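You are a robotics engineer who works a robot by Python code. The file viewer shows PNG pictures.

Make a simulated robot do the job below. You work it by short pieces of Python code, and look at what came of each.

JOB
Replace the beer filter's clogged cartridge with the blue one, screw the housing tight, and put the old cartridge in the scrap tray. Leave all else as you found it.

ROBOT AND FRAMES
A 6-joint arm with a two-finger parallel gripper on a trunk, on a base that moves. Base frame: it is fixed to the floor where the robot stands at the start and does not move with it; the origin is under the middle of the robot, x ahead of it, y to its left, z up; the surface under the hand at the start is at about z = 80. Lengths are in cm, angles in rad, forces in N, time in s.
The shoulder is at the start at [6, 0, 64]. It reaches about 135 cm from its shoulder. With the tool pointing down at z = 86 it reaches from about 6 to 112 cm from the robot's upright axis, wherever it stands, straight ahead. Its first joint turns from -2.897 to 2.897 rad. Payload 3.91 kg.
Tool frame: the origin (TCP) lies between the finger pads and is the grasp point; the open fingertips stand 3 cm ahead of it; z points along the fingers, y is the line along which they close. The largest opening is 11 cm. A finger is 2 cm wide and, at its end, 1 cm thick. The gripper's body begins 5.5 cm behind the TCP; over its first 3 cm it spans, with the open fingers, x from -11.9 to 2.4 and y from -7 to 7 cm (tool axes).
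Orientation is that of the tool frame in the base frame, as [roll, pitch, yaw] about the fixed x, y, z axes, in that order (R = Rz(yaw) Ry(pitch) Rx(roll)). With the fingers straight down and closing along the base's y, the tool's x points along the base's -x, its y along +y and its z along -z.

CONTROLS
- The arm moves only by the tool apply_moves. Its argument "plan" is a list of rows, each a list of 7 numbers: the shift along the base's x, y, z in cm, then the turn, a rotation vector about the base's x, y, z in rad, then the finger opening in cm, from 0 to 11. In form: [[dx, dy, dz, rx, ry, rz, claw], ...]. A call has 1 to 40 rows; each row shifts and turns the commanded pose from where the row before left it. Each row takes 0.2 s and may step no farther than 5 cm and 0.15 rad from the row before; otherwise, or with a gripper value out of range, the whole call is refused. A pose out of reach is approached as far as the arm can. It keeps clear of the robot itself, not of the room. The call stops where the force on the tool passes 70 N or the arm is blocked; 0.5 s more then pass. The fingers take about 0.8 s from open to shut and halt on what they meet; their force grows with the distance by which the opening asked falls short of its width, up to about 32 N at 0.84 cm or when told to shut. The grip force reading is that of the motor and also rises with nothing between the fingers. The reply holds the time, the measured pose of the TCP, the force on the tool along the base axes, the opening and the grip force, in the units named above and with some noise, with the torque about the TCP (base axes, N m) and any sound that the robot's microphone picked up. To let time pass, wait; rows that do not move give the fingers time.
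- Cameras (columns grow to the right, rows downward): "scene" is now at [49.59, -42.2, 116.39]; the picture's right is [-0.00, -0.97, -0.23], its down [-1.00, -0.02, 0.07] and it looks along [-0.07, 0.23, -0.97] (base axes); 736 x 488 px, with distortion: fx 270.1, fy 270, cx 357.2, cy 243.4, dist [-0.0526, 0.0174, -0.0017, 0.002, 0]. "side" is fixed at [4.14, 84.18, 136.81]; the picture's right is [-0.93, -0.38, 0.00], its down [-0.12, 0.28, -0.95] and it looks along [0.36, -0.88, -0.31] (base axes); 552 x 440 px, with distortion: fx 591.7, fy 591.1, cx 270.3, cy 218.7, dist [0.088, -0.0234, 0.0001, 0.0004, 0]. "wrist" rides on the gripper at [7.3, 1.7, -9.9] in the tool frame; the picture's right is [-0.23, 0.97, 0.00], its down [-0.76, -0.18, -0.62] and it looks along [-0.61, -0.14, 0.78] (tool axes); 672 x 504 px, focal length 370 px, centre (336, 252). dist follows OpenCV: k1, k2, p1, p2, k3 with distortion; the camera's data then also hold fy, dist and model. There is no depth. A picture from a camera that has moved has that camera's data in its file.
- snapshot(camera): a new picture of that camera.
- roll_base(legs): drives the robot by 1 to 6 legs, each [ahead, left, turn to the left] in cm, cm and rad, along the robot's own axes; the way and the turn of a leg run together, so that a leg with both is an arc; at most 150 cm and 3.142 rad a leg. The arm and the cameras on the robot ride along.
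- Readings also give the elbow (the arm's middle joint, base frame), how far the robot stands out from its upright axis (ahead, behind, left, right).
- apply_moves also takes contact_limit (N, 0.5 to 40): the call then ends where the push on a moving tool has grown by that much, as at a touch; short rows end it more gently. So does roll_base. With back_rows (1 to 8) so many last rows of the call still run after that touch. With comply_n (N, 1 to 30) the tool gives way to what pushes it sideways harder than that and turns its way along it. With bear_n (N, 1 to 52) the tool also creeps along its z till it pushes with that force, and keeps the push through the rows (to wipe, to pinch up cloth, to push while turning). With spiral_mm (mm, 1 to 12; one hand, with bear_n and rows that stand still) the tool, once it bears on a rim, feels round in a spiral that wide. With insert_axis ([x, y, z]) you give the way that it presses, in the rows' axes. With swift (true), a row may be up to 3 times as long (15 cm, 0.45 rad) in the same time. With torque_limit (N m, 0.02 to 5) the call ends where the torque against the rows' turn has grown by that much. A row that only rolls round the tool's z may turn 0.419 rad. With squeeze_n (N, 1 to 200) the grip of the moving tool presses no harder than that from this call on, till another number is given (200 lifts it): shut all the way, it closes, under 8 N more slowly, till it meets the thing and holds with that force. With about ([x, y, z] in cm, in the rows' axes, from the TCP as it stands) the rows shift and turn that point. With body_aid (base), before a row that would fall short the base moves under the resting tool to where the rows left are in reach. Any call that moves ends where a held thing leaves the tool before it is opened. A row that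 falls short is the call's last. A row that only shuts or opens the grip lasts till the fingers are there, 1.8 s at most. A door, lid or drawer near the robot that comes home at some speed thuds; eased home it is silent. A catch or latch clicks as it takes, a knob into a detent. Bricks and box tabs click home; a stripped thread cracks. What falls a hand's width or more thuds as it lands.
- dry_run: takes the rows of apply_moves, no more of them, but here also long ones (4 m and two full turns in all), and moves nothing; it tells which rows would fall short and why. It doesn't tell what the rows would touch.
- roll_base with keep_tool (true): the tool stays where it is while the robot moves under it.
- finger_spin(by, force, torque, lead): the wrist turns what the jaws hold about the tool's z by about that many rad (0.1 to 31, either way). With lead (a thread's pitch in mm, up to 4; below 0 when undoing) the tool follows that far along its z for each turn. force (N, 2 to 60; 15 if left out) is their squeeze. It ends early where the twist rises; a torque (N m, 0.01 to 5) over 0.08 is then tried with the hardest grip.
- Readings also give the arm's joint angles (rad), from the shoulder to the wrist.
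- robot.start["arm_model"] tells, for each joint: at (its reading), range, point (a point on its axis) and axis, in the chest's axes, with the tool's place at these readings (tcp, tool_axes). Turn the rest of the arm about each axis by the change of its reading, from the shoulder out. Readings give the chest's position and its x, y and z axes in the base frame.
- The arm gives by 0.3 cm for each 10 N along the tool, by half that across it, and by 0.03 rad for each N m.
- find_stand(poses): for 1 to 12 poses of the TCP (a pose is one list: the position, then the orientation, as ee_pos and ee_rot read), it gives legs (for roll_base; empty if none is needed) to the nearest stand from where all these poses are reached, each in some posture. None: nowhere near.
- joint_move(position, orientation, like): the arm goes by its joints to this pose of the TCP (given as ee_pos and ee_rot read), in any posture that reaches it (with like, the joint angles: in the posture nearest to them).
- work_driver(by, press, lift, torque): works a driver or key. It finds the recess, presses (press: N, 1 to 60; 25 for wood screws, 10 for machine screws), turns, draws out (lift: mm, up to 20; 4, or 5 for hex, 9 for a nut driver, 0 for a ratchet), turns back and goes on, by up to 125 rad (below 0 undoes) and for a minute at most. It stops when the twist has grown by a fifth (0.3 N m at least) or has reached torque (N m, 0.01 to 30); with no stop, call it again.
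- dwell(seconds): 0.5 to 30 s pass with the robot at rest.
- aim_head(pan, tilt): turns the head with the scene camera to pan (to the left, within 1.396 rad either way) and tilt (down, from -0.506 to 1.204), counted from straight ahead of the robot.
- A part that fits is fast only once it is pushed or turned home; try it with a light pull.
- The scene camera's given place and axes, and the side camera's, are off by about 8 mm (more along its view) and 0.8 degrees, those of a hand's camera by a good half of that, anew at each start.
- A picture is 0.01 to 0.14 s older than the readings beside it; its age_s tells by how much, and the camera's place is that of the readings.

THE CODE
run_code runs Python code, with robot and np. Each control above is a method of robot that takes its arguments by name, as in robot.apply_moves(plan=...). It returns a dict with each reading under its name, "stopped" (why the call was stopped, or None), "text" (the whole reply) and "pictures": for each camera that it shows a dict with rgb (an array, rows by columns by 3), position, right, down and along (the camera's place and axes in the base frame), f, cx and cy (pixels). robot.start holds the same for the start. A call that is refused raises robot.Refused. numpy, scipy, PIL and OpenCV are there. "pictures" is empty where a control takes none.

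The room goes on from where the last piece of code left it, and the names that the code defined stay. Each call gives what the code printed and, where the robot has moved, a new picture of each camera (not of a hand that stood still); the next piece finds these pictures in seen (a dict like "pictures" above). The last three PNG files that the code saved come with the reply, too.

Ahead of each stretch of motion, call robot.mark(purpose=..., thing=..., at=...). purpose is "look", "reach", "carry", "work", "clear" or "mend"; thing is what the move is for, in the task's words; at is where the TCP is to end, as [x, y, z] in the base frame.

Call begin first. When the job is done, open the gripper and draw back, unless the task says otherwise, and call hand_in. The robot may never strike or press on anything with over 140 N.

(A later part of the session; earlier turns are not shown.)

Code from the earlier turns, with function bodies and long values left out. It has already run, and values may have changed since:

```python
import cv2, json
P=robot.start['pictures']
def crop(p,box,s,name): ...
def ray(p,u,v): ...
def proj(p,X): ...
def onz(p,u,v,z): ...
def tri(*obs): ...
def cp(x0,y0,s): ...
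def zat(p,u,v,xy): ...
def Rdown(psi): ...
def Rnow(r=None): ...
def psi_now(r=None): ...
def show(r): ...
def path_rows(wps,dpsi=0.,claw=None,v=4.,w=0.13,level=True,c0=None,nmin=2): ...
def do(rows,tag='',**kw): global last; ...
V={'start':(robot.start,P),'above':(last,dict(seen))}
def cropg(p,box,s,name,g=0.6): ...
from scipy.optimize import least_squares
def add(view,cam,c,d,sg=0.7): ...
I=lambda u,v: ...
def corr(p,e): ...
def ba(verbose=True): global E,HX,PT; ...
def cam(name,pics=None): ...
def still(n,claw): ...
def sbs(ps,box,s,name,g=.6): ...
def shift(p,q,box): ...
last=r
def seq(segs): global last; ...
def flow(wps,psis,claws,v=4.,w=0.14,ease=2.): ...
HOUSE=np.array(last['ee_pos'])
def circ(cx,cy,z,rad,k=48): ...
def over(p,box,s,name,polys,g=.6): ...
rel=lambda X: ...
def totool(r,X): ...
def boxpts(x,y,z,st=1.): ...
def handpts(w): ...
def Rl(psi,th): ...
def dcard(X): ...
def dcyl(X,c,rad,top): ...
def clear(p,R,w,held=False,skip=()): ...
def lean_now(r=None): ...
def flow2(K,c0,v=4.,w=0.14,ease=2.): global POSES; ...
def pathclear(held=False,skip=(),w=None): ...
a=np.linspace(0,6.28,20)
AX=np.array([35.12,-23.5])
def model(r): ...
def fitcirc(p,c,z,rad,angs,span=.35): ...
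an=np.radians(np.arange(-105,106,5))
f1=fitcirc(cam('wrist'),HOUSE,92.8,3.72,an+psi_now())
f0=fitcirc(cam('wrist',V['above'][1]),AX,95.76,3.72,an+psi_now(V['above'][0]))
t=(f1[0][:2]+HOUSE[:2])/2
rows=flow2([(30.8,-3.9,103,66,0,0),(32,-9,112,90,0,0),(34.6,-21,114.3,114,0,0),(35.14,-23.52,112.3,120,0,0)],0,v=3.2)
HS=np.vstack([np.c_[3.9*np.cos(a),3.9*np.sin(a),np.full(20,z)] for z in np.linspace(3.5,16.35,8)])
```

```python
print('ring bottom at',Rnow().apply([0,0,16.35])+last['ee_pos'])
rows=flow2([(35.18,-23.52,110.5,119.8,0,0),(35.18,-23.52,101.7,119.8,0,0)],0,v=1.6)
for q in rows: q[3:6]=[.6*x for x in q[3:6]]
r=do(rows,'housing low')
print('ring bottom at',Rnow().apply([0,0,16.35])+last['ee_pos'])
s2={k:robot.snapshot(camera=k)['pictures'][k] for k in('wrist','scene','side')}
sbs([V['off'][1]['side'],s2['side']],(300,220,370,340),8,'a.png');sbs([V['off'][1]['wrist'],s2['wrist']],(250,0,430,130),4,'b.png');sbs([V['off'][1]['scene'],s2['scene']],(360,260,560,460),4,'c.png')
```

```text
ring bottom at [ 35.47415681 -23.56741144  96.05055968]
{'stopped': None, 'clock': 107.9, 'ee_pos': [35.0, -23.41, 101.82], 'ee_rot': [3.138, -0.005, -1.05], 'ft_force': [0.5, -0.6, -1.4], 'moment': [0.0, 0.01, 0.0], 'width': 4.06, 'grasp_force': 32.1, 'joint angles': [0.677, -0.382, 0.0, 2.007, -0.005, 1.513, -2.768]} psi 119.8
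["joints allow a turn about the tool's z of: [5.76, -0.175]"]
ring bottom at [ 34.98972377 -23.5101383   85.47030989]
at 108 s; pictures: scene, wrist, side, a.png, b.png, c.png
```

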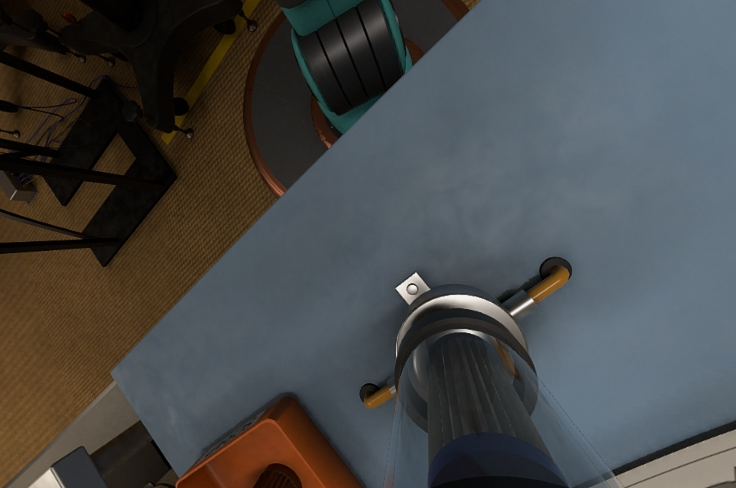

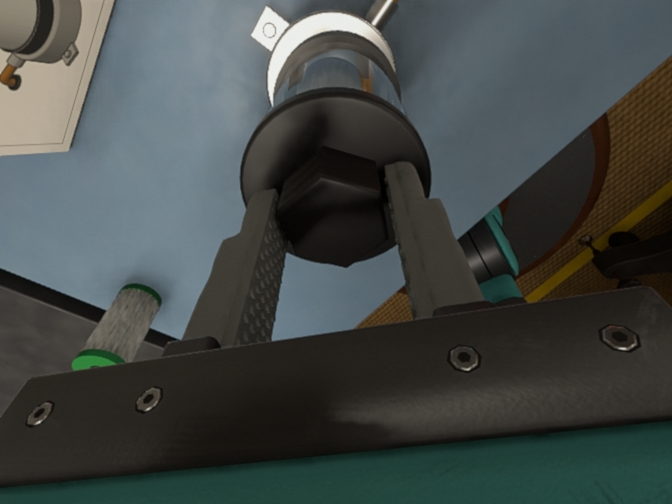

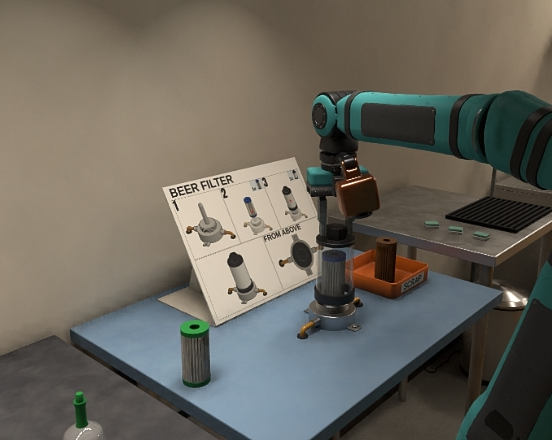

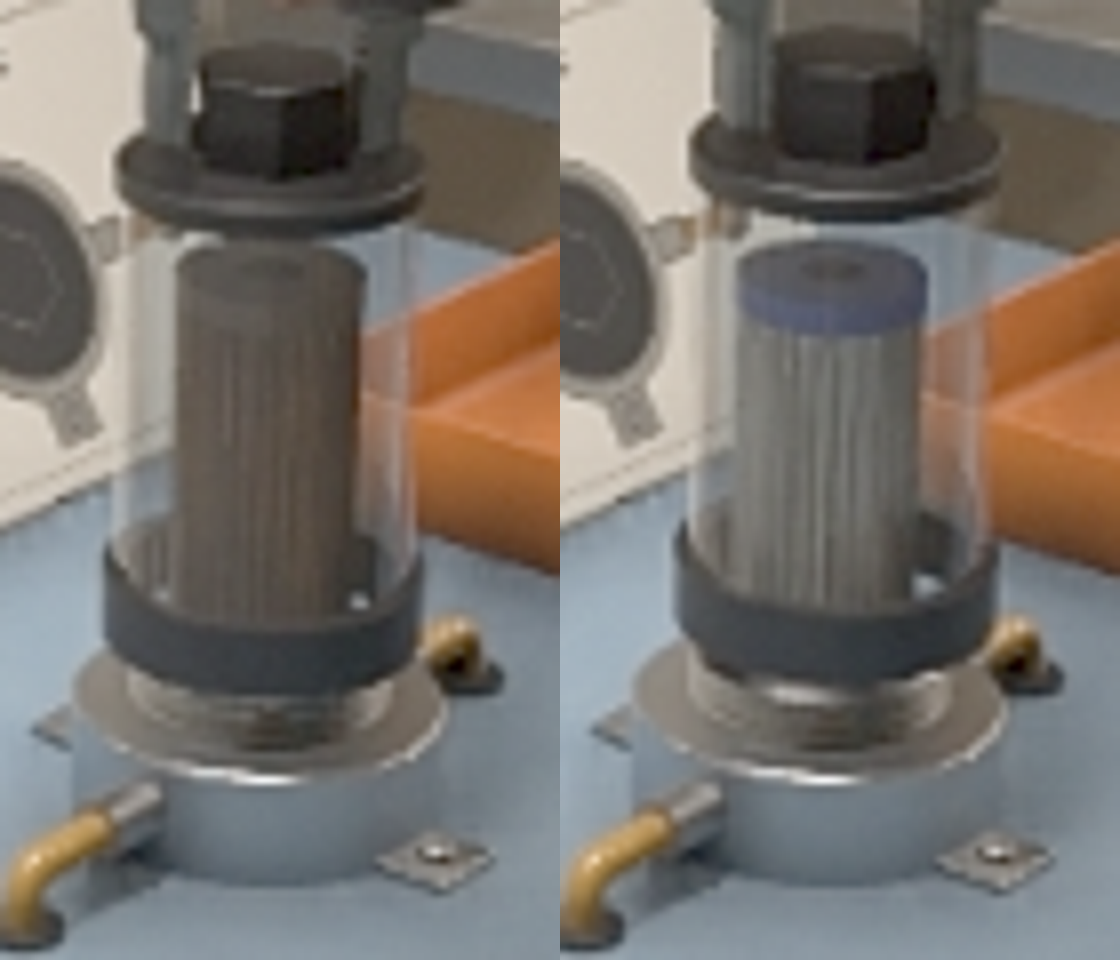

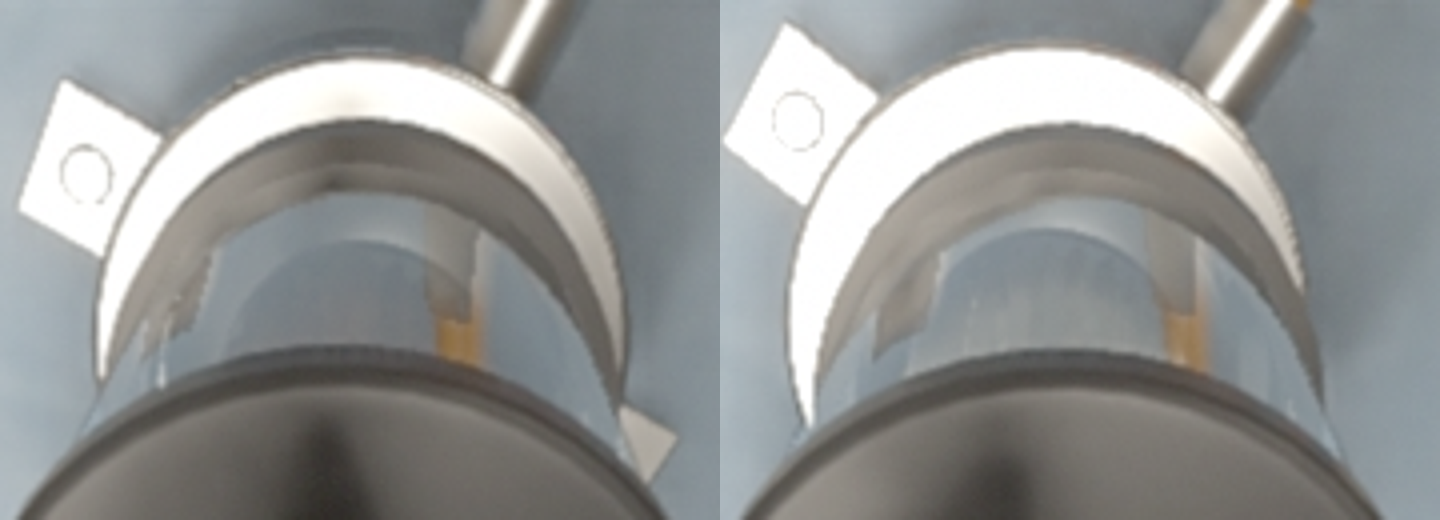

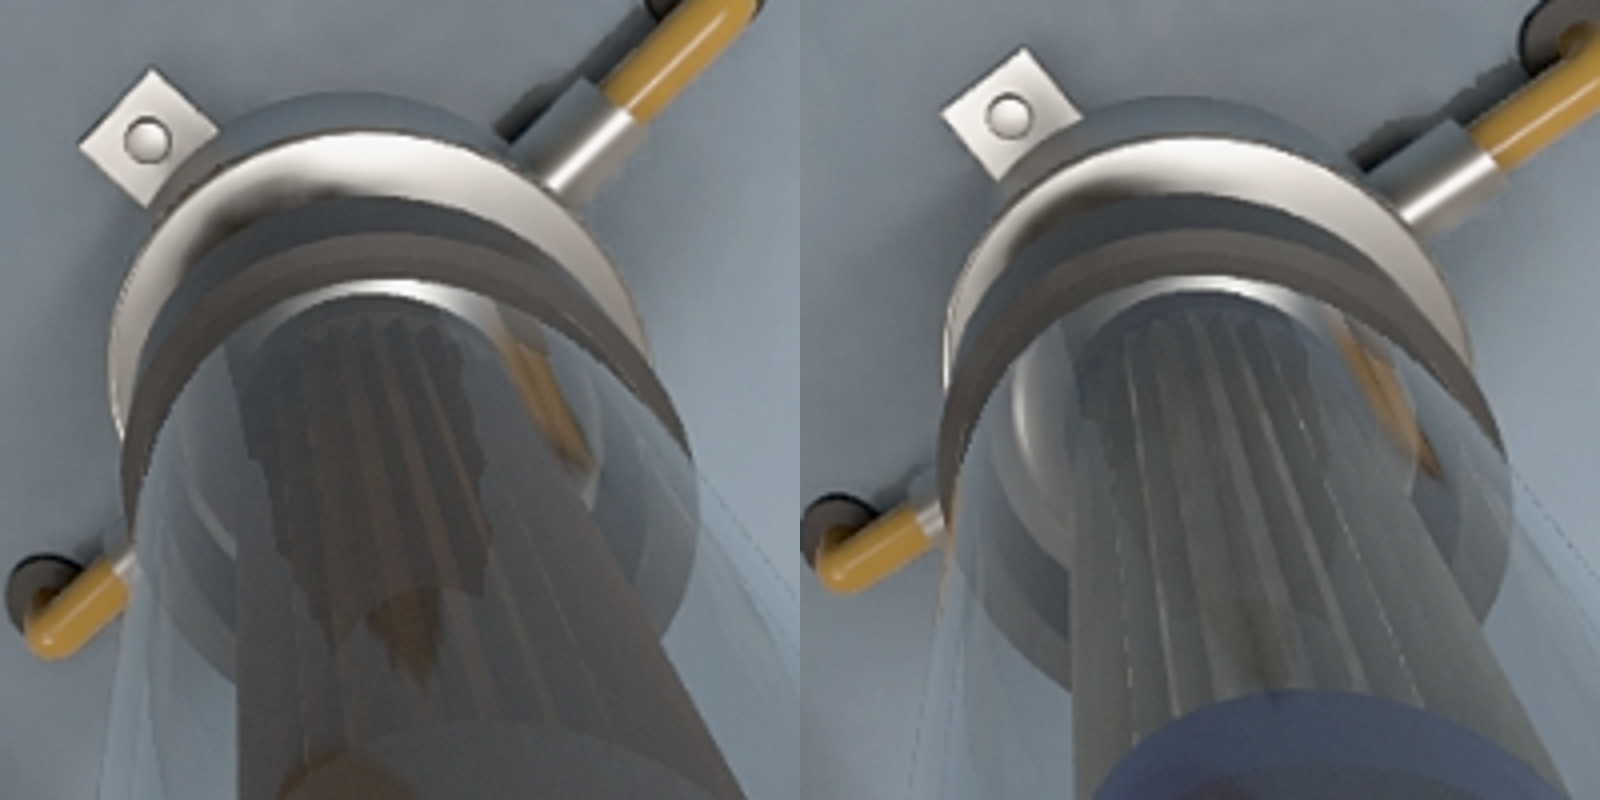

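```python
from scipy.ndimage import map_coordinates
def fitc(p,c,z,rad,angs,sign=1,span=.45,fix=True):
    g=cv2.GaussianBlur(cv2.cvtColor(p['rgb'],cv2.COLOR_RGB2GRAY).astype(np.float32),(0,0),.6);c=np.array(c[:2],float)
    for it in range(3):
        pts=[]
        for a in angs:
            rr=np.linspace(rad-span,rad+span,91);X=np.c_[c[0]+rr*np.cos(a),c[1]+rr*np.sin(a),np.full(91,z)];q=proj(p,X)
            d=sign*np.gradient(map_coordinates(g,[q[:,1],q[:,0]],order=3));i=np.argmax(d)
            if d[i]>1: pts.append(X[i,:2])
        pts=np.array(pts)
        s=least_squares(lambda x:np.r_[np.hypot(*(pts-x[:2]).T)-(rad if fix else x[2])],[*c,rad],loss='soft_l1',f_scale=.02);c=s.x[:2]
    return s.x.round(3)
an=np.radians(np.arange(-70,71,4))+np.pi-.23
for k,r_,p_,z in (('knob',*V['knob'],83.0),('off',*V['off'],85.05),('now',last,s2,85.45)):
    w=cam('wrist',p_);a=an+psi_now(r_)
    b=fitc(w,AX,83,4.62,a,-1);g=fitc(w,AX,z,3.95,a,1);cp_=fitc(w,AX,z+12.3,3.83,a,1,span=.3)
    print(k,'base',b,fitc(w,AX,83,4.62,a,-1,fix=False)[2],'ring',g,fitc(w,AX,z,3.95,a,1,fix=False)[2],'ring-base',(g-b)[:2].round(2),'cap-base',(cp_-b)[:2].round(2))
```

```text
knob base [ 35.026 -23.449   4.62 ] 4.638 ring [ 34.91  -23.414   3.95 ] 4.1 ring-base [-0.12  0.04] cap-base [-0.   -0.03]
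off base [ 35.318 -23.43    4.62 ] 4.635 ring [ 35.312 -23.576   3.95 ] 4.088 ring-base [-0.01 -0.15] cap-base [ 0.07 -0.06]
now base [ 35.343 -23.387   4.62 ] 4.697 ring [ 34.995 -23.414   3.95 ] 4.084 ring-base [-0.35 -0.03] cap-base [-0.33  0.22]
at 108 s; pictures: none, as the robot has not moved
```

```python
r=do([[.18,-.06,-.1,0,0,0,0],[.16,-.06,-.15,0,0,0,0]]+[[0,0,-.2,0,0,0,0]]*9,'housing touch',contact_limit=6)
s2={k:robot.snapshot(camera=k)['pictures'][k] for k in('wrist','side')}
def align(p_,r_):
    w=cam('wrist',p_);a=an+psi_now(r_);z=r_['ee_pos'][2]-16.35
    b=fitc(w,AX,83,4.64,a,-1);g=fitc(w,AX,z,4.09,a,1);cp_=fitc(w,AX,z+12.3,3.83,a,1,span=.3)
    print('base',b,'ring-base',(g-b)[:2].round(2),'cap-base',(cp_-b)[:2].round(2))
align(s2,last)
sbs([V['knob'][1]['side'],s2['side']],(300,220,370,340),8,'a.png')
```

```text
{'stopped': "stopped in row 8: the force on the tool changed by as much as was asked; the commanded pose now lies on the row's line, as far along as the tool got", 'clock': 110.0, 'ee_pos': [35.31, -23.54, 100.54], 'ee_rot': [3.138, -0.003, -1.05], 'ft_force': [1.0, -1.4, -0.1], 'moment': [0.08, -0.02, -0.03], 'width': 4.06, 'grasp_force': 32.0, 'joint angles': [0.677, -0.375, 0.0, 2.025, -0.005, 1.492, -2.766]} psi 119.8
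["joints allow a turn about the tool's z of: [5.76, -0.175]", "stopped in row 8: the force on the tool changed by as much as was asked; the commanded pose now lies on the row's line, as far along as the tool got"]
base [ 35.123 -23.314   4.64 ] ring-base [0.   0.04] cap-base [0.   0.02]
at 110 s; pictures: scene, wrist, side, a.png
```

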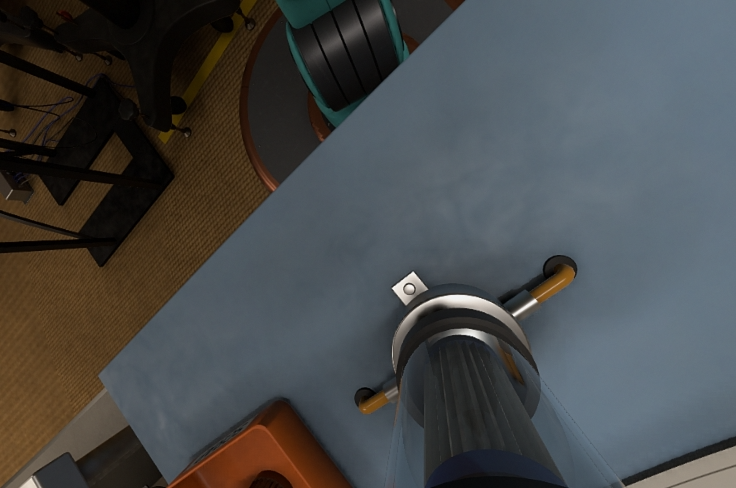

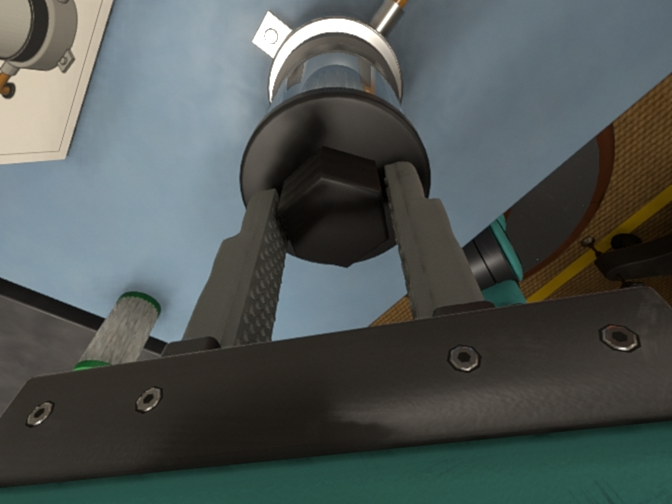

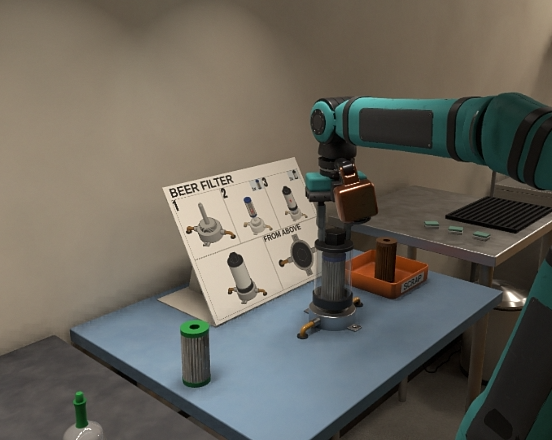

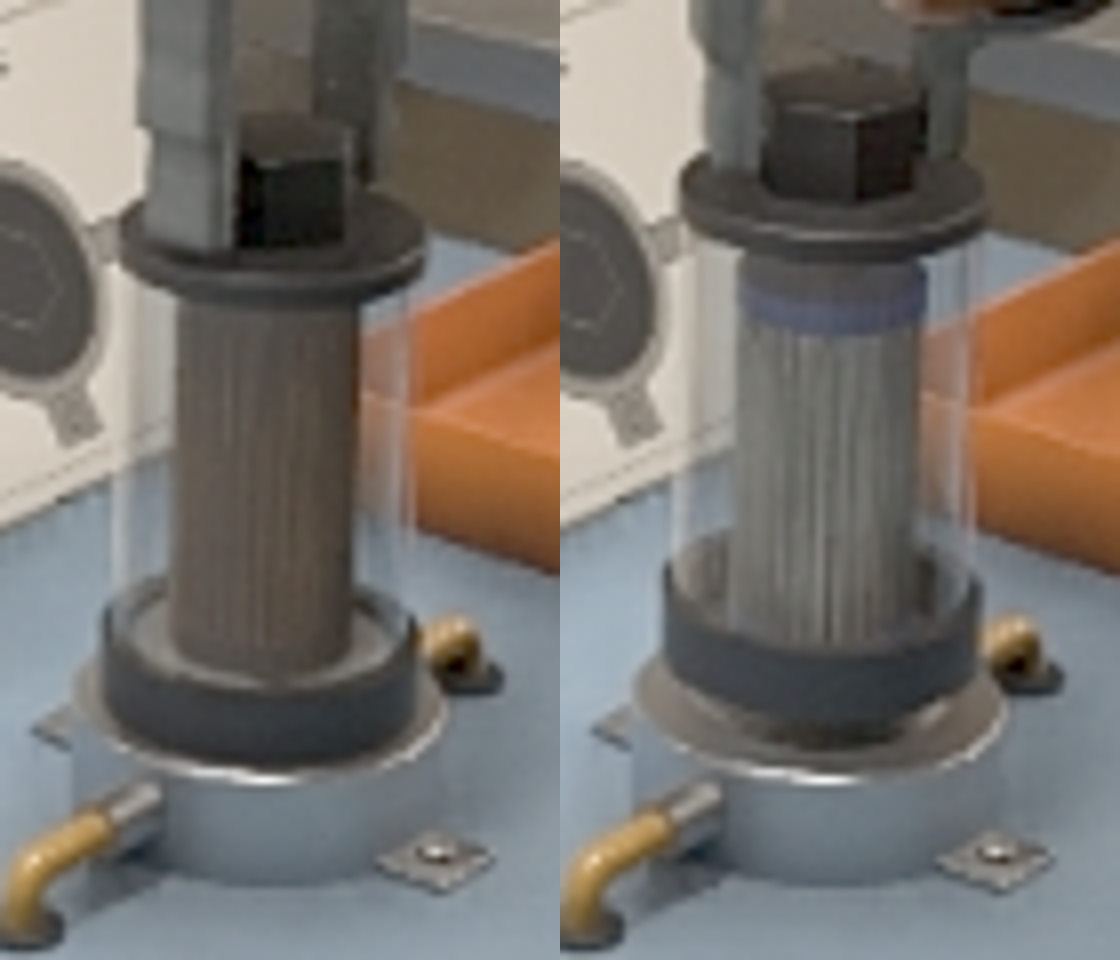

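```python
robot.mark(purpose='work',thing='filter housing',at=[35.2,-23.54,99.3])
def turnrows(total,claw,step=.36):
    m=int(np.ceil(abs(total)/step))+1;wt=np.ones(m);wt[[0,-1]]=.5;wt/=wt.sum()
    return [[0,0,0,0,0,float(total*x),claw] for x in wt]
r=do(turnrows(-5.236,0),'stroke1',bear_n=5,torque_limit=0.4)
```

```text
{'stopped': None, 'clock': 114.4, 'ee_pos': [35.34, -23.54, 100.31], 'ee_rot': [3.136, -0.005, 0.001], 'ft_force': [-0.5, 2.5, 2.6], 'moment': [0.06, -0.02, 0.03], 'width': 4.06, 'grasp_force': 32.1, 'joint angles': [0.679, -0.377, 0.0, 2.032, 0.002, 1.478, 2.463]} psi -179.9
["joints allow a turn about the tool's z of: [0.524, -5.411]"]
at 114 s; pictures: scene, wrist, side
```

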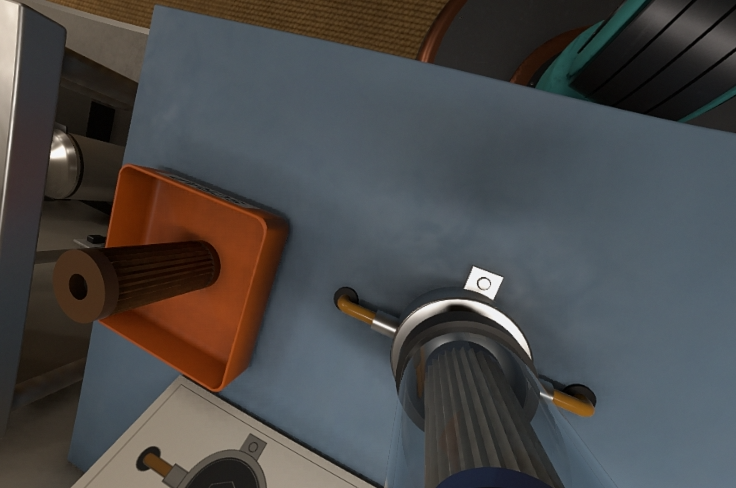

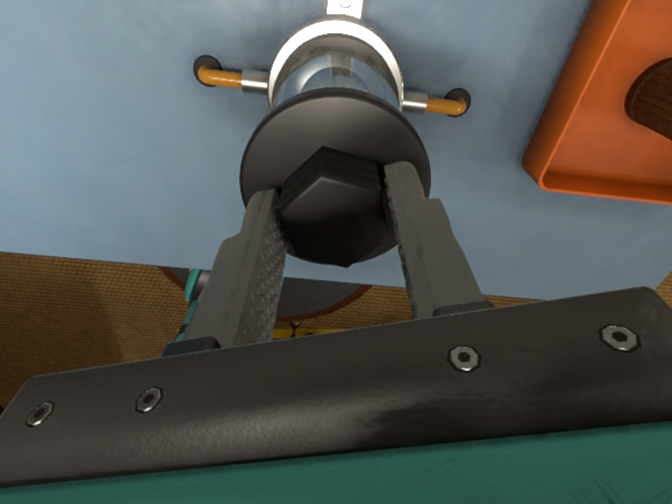

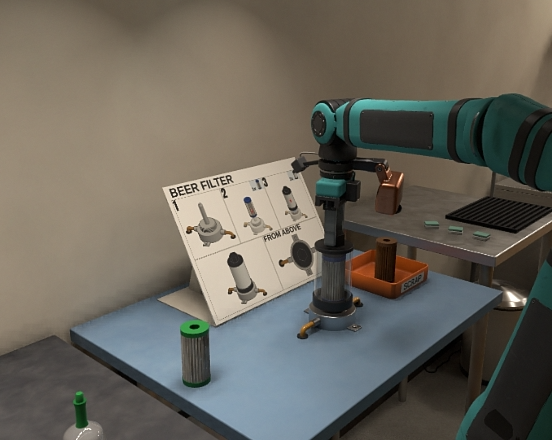

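```python
def rewind(ang,dz=.12):
    rows=still(1,5.5)+[[0,0,dz,0,0,.14,5.5]]+turnrows(ang-.14,5.5,.41)+still(2,5.5)[:1]+still(1,0)
    return do(rows,'rewind')
for i in range(2):
    r=rewind(5.236)
    if r['stopped']:break
    r=do(turnrows(-5.236,0),'stroke',bear_n=5,torque_limit=0.4)
    if r['stopped']:break
```

```text
{'stopped': None, 'clock': 119.7, 'ee_pos': [35.21, -23.67, 100.3], 'ee_rot': [3.137, -0.004, -1.049], 'ft_force': [-2.2, -1.6, 0.0], 'moment': [-0.01, -0.12, -0.06], 'width': 4.07, 'grasp_force': 32.2, 'joint angles': [0.675, -0.375, 0.0, 2.032, -0.005, 1.484, -2.766]} psi 119.9
['mean force: [-1.41, 0.07, -0.24]', "joints allow a turn about the tool's z of: [5.76, -0.175]"]
{'stopped': None, 'clock': 124.2, 'ee_pos': [35.29, -23.53, 99.92], 'ee_rot': [3.138, -0.006, -0.004], 'ft_force': [-1.0, 4.8, 4.4], 'moment': [0.0, 0.05, 0.01], 'width': 4.07, 'grasp_force': 31.9, 'joint angles': [0.679, -0.377, 0.0, 2.039, 0.002, 1.473, 2.466]} psi 179.8
["joints allow a turn about the tool's z of: [0.524, -5.411]"]
{'stopped': None, 'clock': 129.0, 'ee_pos': [35.3, -23.51, 99.76], 'ee_rot': [3.139, -0.003, -1.048], 'ft_force': [-4.6, 0.6, 0.2], 'moment': [0.04, -0.04, 0.02], 'width': 4.06, 'grasp_force': 32.1, 'joint angles': [0.677, -0.375, 0.0, 2.039, -0.005, 1.477, -2.77]} psi 120.0
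['mean force: [-1.67, -0.28, -0.08]', "joints allow a turn about the tool's z of: [5.76, -0.175]"]
{'stopped': None, 'clock': 133.5, 'ee_pos': [35.34, -23.46, 99.4], 'ee_rot': [3.139, -0.005, -0.002], 'ft_force': [-0.7, 2.7, 4.9], 'moment': [-0.01, 0.02, 0.05], 'width': 4.06, 'grasp_force': 31.9, 'joint angles': [0.679, -0.377, 0.0, 2.046, 0.002, 1.466, 2.466]} psi 179.9
["joints allow a turn about the tool's z of: [0.524, -5.411]"]
at 133 s; pictures: scene, wrist, side
```

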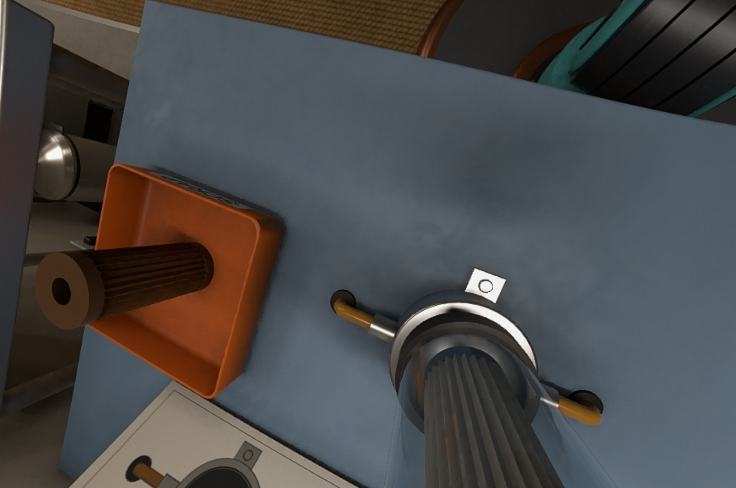

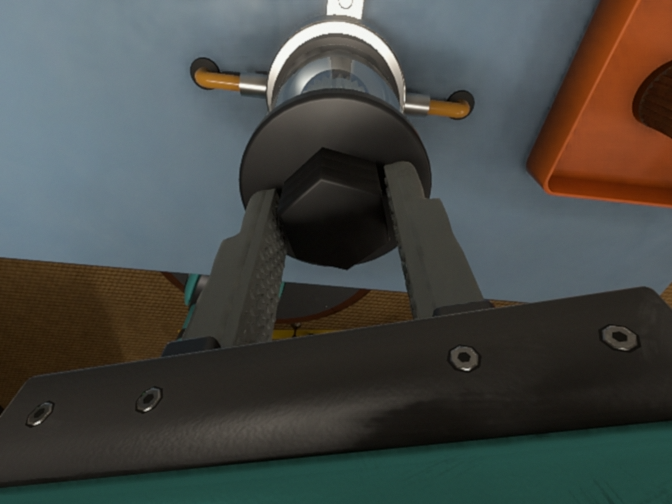

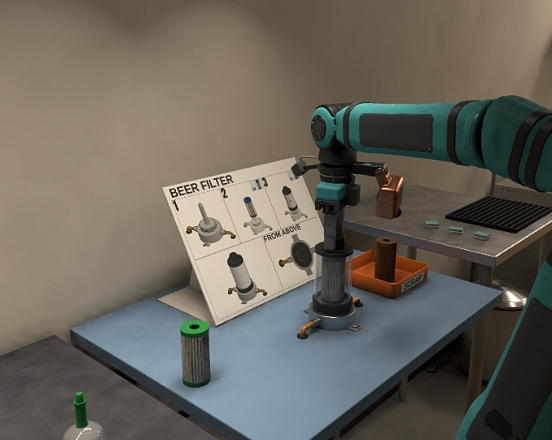

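```python
r=rewind(5.236,dz=.25)
if not r['stopped']:
    rows=[[0,0,0,0,0,-a,0] for a in [.15]+[.3]*6+[.2]*2+[.12]*26]
    r=do(rows,'stroke4',bear_n=5,torque_limit=0.5)
```

```text
{'stopped': None, 'clock': 138.4, 'ee_pos': [35.35, -23.64, 99.48], 'ee_rot': [3.137, 0.0, -1.051], 'ft_force': [-2.1, -2.5, -1.0], 'moment': [-0.03, -0.03, 0.03], 'width': 4.06, 'grasp_force': 32.2, 'joint angles': [0.677, -0.375, 0.0, 2.044, -0.003, 1.471, -2.766]} psi 119.8
['mean force: [-1.13, -1.06, -0.22]', "joints allow a turn about the tool's z of: [5.76, -0.175]"]
{'stopped': 'stopped in row 17: the torque grew by the amount asked; the commanded pose is now the measured one', 'clock': 142.6, 'ee_pos': [35.28, -23.45, 99.33], 'ee_rot': [3.141, -0.005, 2.045], 'ft_force': [-0.5, 1.6, -0.4], 'moment': [-0.02, 0.0, -0.34], 'width': 4.06, 'grasp_force': 32.4, 'joint angles': [0.681, -0.375, 0.0, 2.047, 0.003, 1.473, 0.415]} psi -62.8
["joints allow a turn about the tool's z of: [2.618, -3.316]", 'stopped in row 17: the torque grew by the amount asked; the commanded pose is now the measured one']
at 143 s; pictures: scene, wrist, side
```

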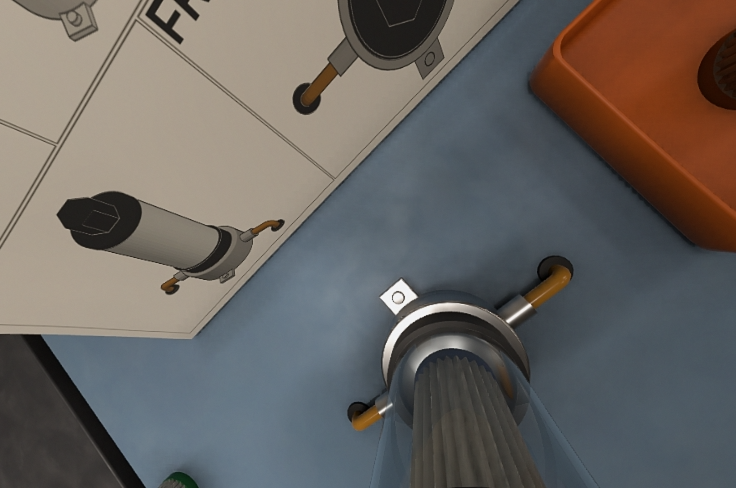

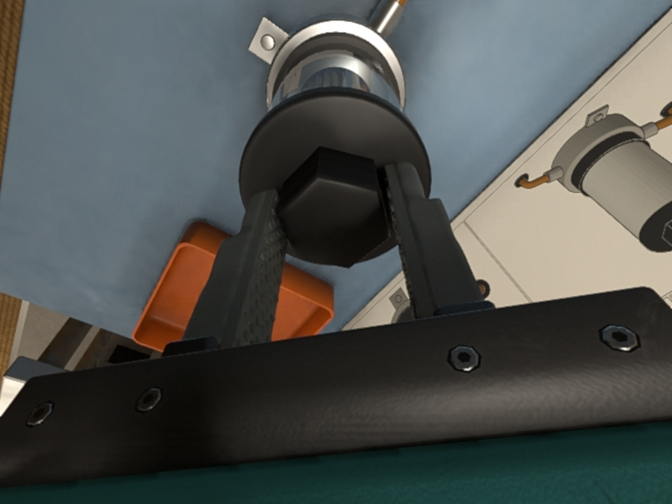

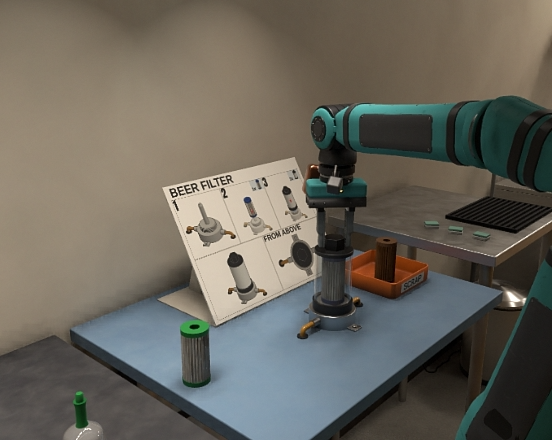

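```python
V['seat']=(last,dict(seen))
r=do([[0,0,-.04,0,0,-.015,0]]*3+still(2,0),'snug1')
s2={k:robot.snapshot(camera=k)['pictures'][k] for k in('wrist','side')}
sbs([V['tight0'][1]['side'],s2['side']],(300,220,370,340),8,'a.png');sbs([V['seat'][1]['wrist'],s2['wrist']],(230,0,440,280),3,'b.png',.5)
print(shift(V['knob'][1]['side'],s2['side'],(313,250,355,260)),shift(V['knob'][1]['side'],s2['side'],(314,306,352,318)))
```

```text
{'stopped': None, 'clock': 143.7, 'ee_pos': [35.28, -23.44, 99.32], 'ee_rot': [-3.141, -0.004, 2.027], 'ft_force': [0.2, -2.3, 2.9], 'moment': [0.0, -0.06, 0.49], 'width': 4.06, 'grasp_force': 32.3, 'joint angles': [0.681, -0.375, 0.0, 2.047, 0.003, 1.473, 0.436]} psi -63.9
['mean force: [0.08, -1.2, 2.67]', "joints allow a turn about the tool's z of: [2.443, -3.316]"]
(0.0, 0.0, 0.988) (-0.1, -0.1, 0.993)
at 144 s; pictures: scene, wrist, side, a.png, b.png
```

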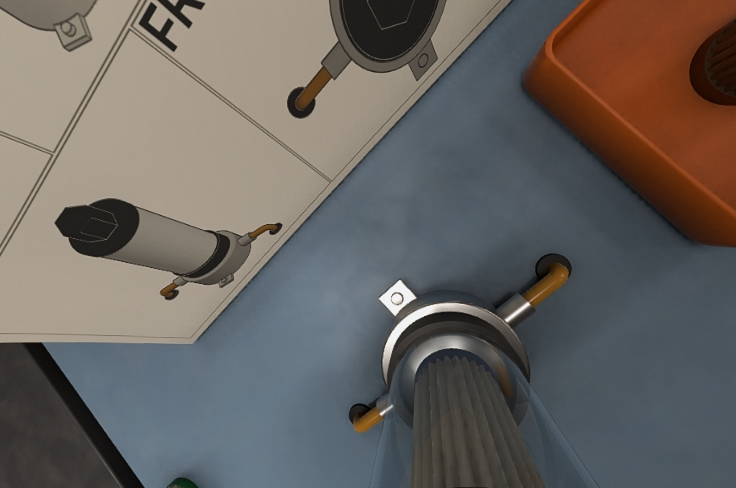

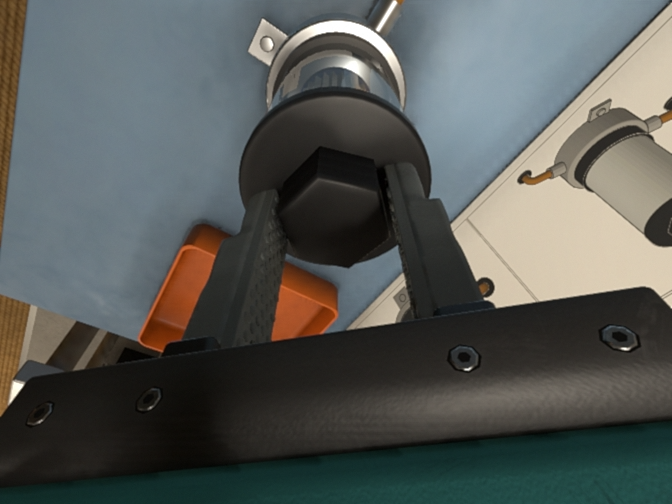

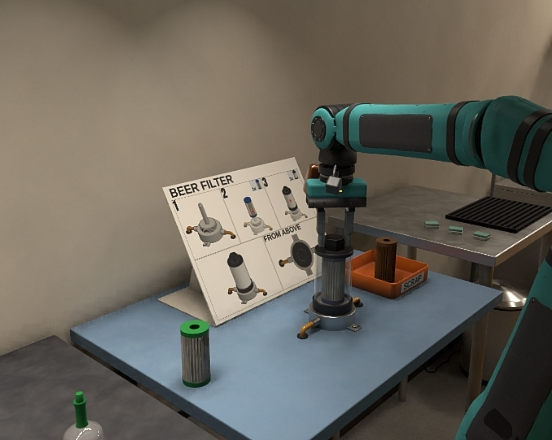

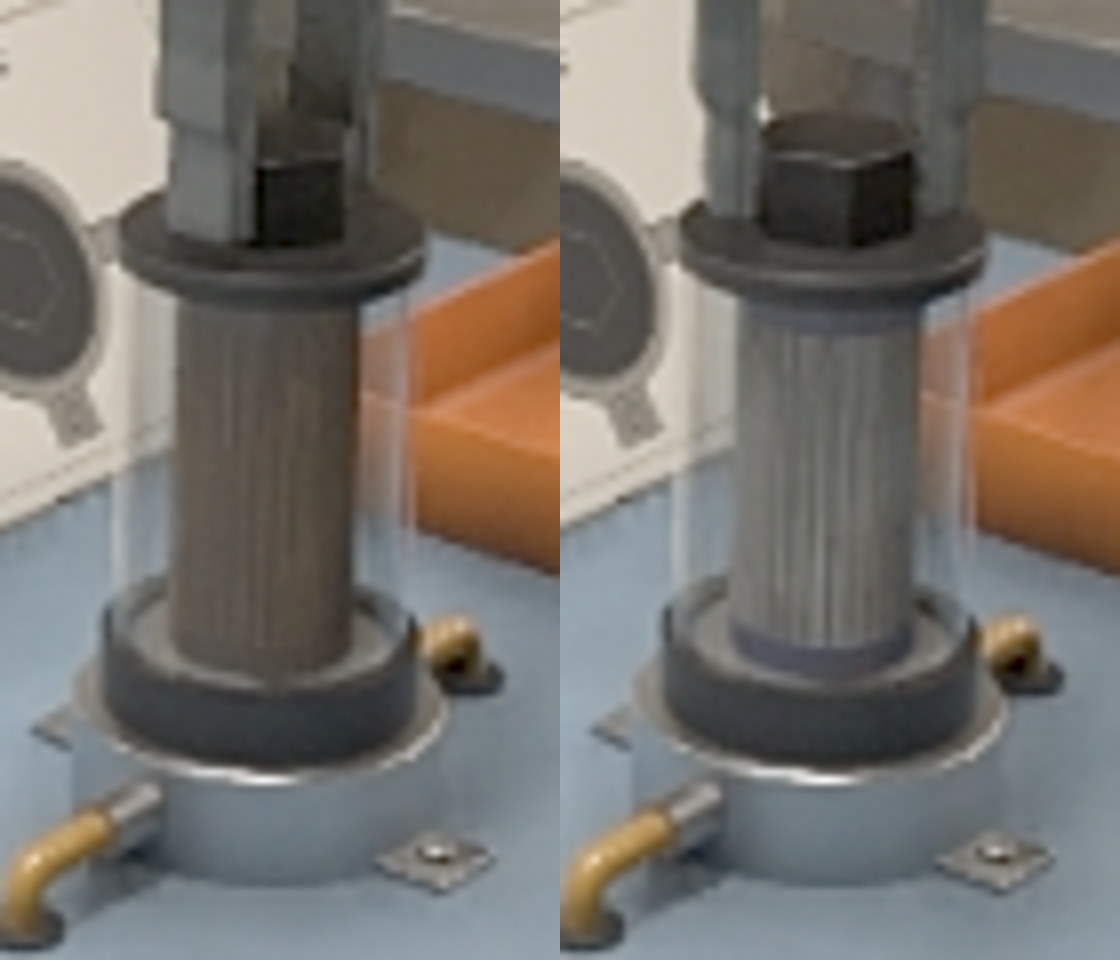

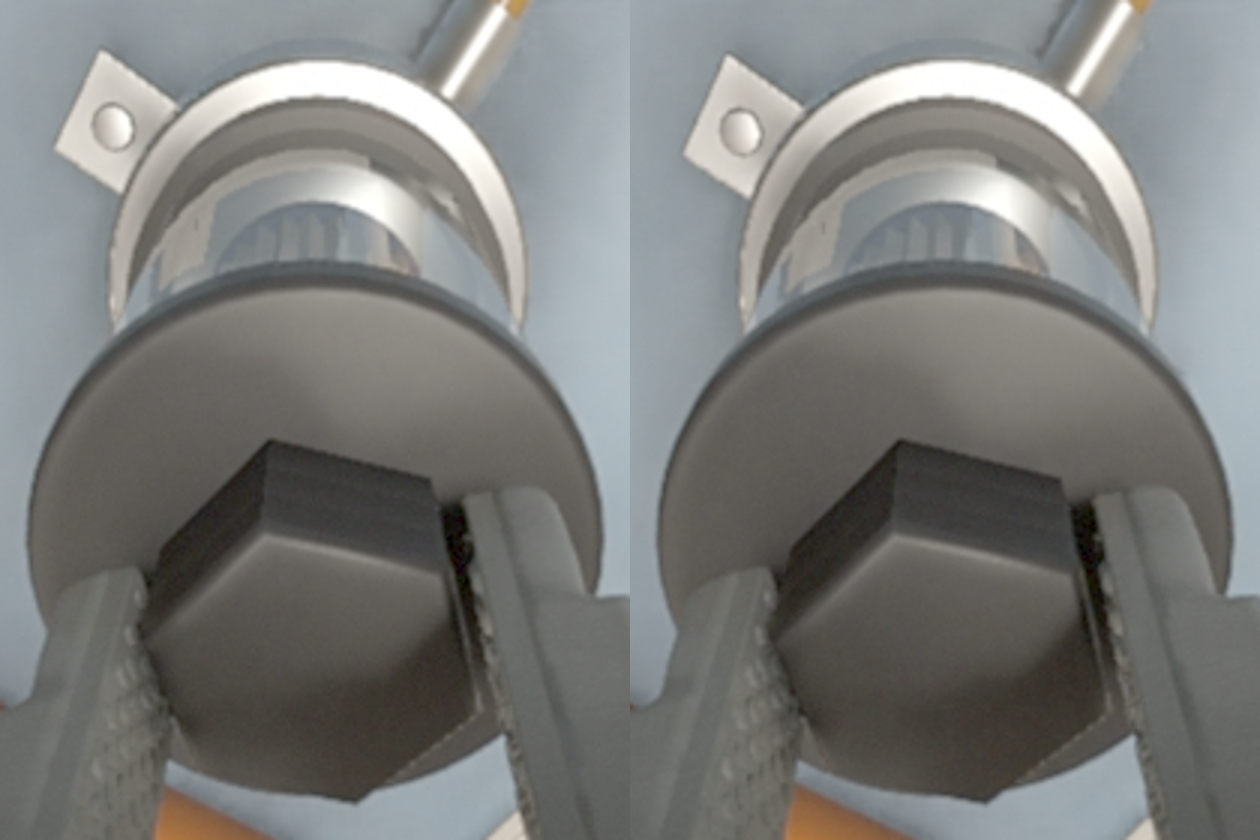

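```python
V['snug1']=(last,dict(seen))
for i in range(3):
    m0=last['moment'][2]
    r=do([[0,0,0,0,0,-.015,0]]*2,'snug')
    if r['moment'][2]>.85 or r['stopped']:break
s2={k:robot.snapshot(camera=k)['pictures'][k] for k in('wrist',)}
sbs([V['snug1'][1]['wrist'],s2['wrist']],(230,0,440,280),3,'b.png',.5)
print(shift(V['snug1'][1]['wrist'],s2['wrist'],(305,140,340,160)))
```

```text
{'stopped': None, 'clock': 144.4, 'ee_pos': [35.3, -23.46, 99.32], 'ee_rot': [-3.142, -0.004, 2.011], 'ft_force': [-1.7, -3.6, 2.4], 'moment': [-0.05, 0.04, 0.97], 'width': 4.07, 'grasp_force': 32.0, 'joint angles': [0.677, -0.375, 0.0, 2.047, 0.0, 1.473, 0.452]} psi -64.8
["joints allow a turn about the tool's z of: [2.443, -3.491]"]
(-0.9, -0.5, 0.995)
at 144 s; pictures: scene, wrist, side, b.png
```

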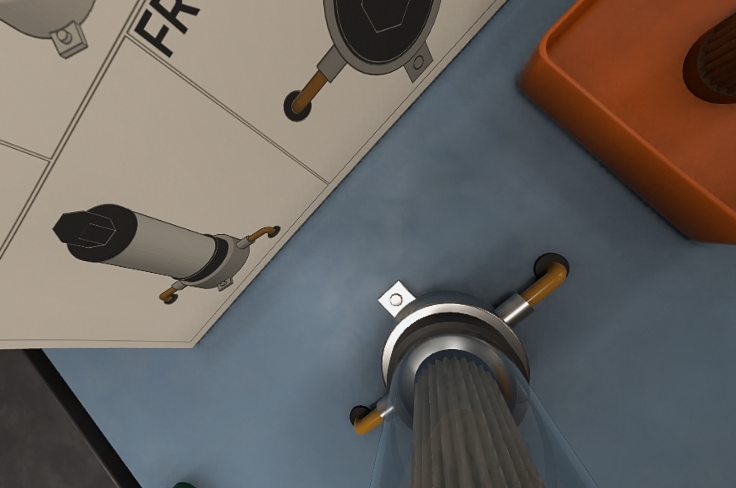

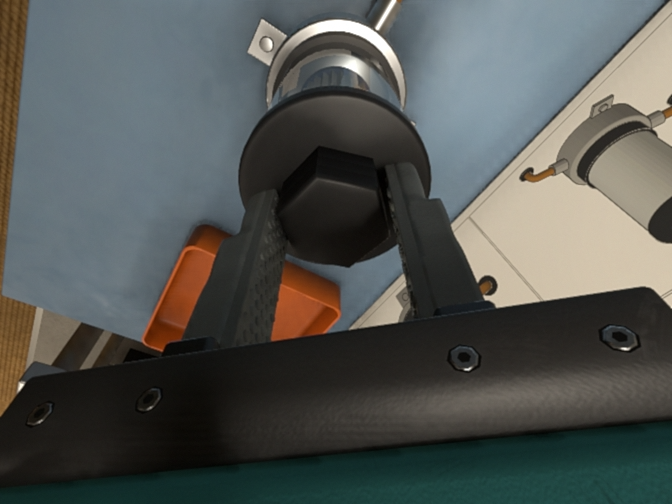

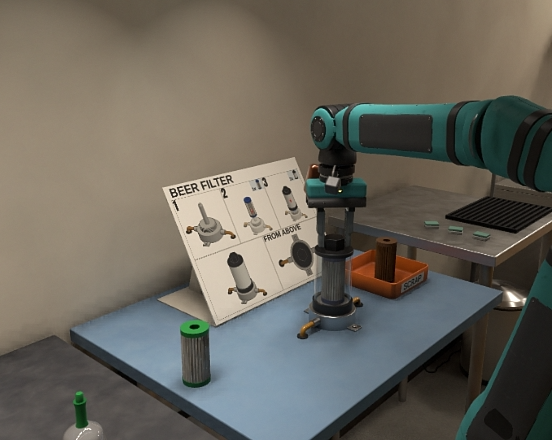

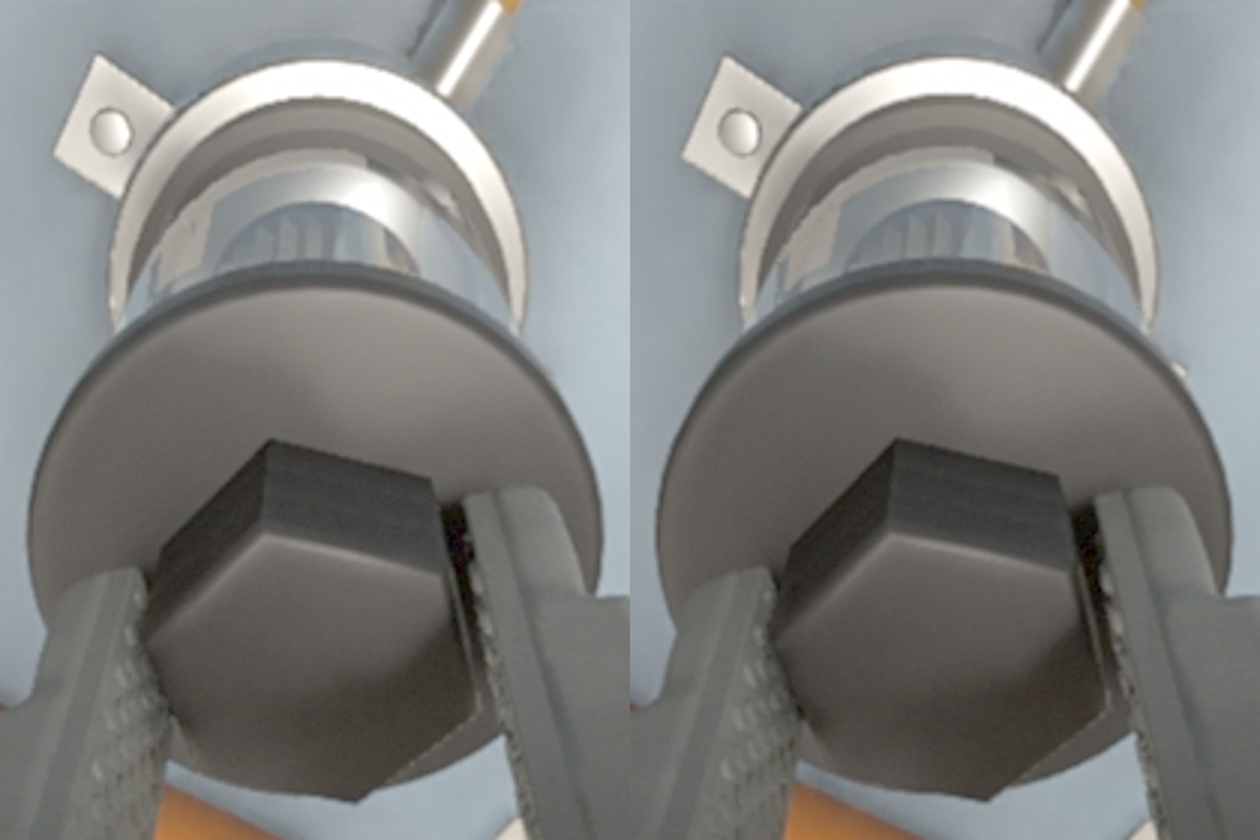

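```python
robot.mark(purpose='clear',thing='filter housing',at=[35.3,-23.5,114])
r=do(still(1,7),'open')
r=do(flow2([(35.3,-23.5,114,np.degrees(psi_now()),0,11)],7,v=4),'clear')
s2={k:robot.snapshot(camera=k)['pictures'][k] for k in('side',)}
sbs([P['side'],s2['side']],(100,140,450,400),3,'a.png',.8)
for nme,b in dict(cap=(313,250,355,260),ring=(314,306,352,318),green=(176,316,214,390),card=(160,170,240,215),tray=(392,262,430,298)).items(): print(nme,shift(P['side'],s2['side'],b))
```

```text
{'stopped': None, 'clock': 145.4, 'ee_pos': [35.28, -23.42, 99.32], 'ee_rot': [-3.142, -0.006, 2.011], 'ft_force': [0.0, 0.2, 0.1], 'moment': [0.01, 0.0, -0.01], 'width': 6.97, 'grasp_force': 0.0, 'joint angles': [0.679, -0.375, 0.0, 2.047, 0.0, 1.473, 0.454]} psi -64.8
['mean force: [0.04, -0.51, -0.24]', "joints allow a turn about the tool's z of: [2.443, -3.491]"]
{'stopped': None, 'clock': 147.2, 'ee_pos': [35.24, -23.65, 113.8], 'ee_rot': [3.134, -0.004, 1.982], 'ft_force': [-0.3, 0.2, -0.1], 'moment': [0.0, 0.03, 0.03], 'width': 10.79, 'grasp_force': 0.1, 'joint angles': [0.684, -0.347, 0.0, 1.761, 0.009, 1.726, 0.475]} psi -66.4
["joints allow a turn about the tool's z of: [2.443, -3.491]"]
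cap (0.0, 0.0, 0.98)
ring (-0.1, -0.1, 0.994)
green (0.0, 0.0, 0.999)
card (0.0, 0.0, 0.999)
tray (0.2, 0.0, 0.743)
at 147 s; pictures: scene, wrist, side
```

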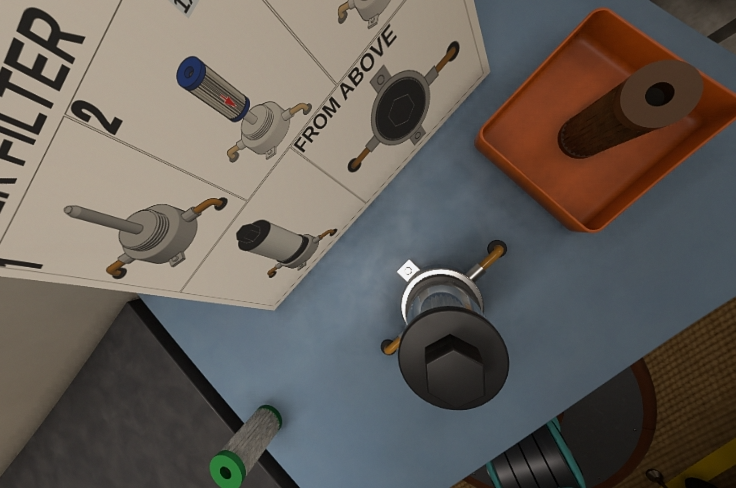

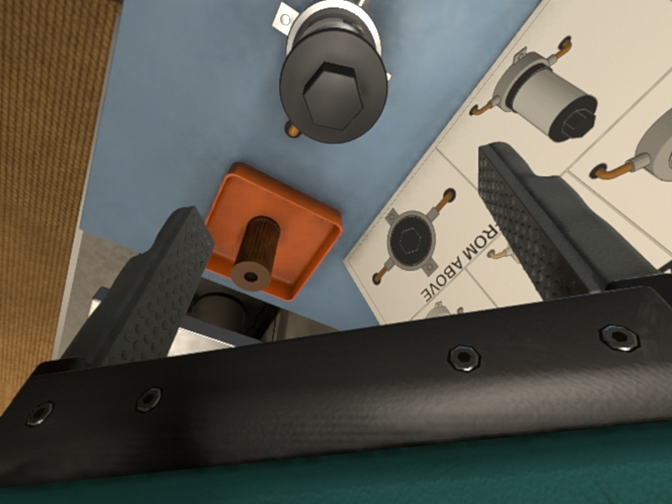

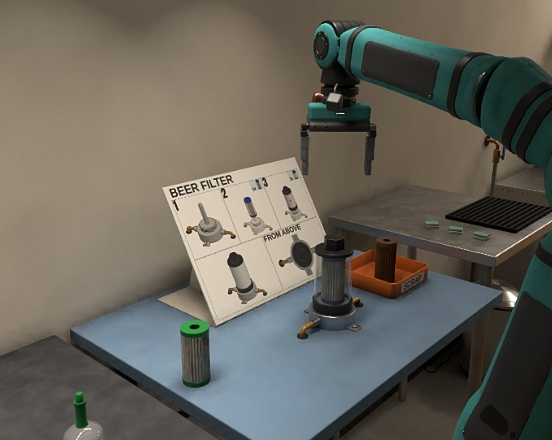

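Request:
hand_in()

```text
Handed in.
```

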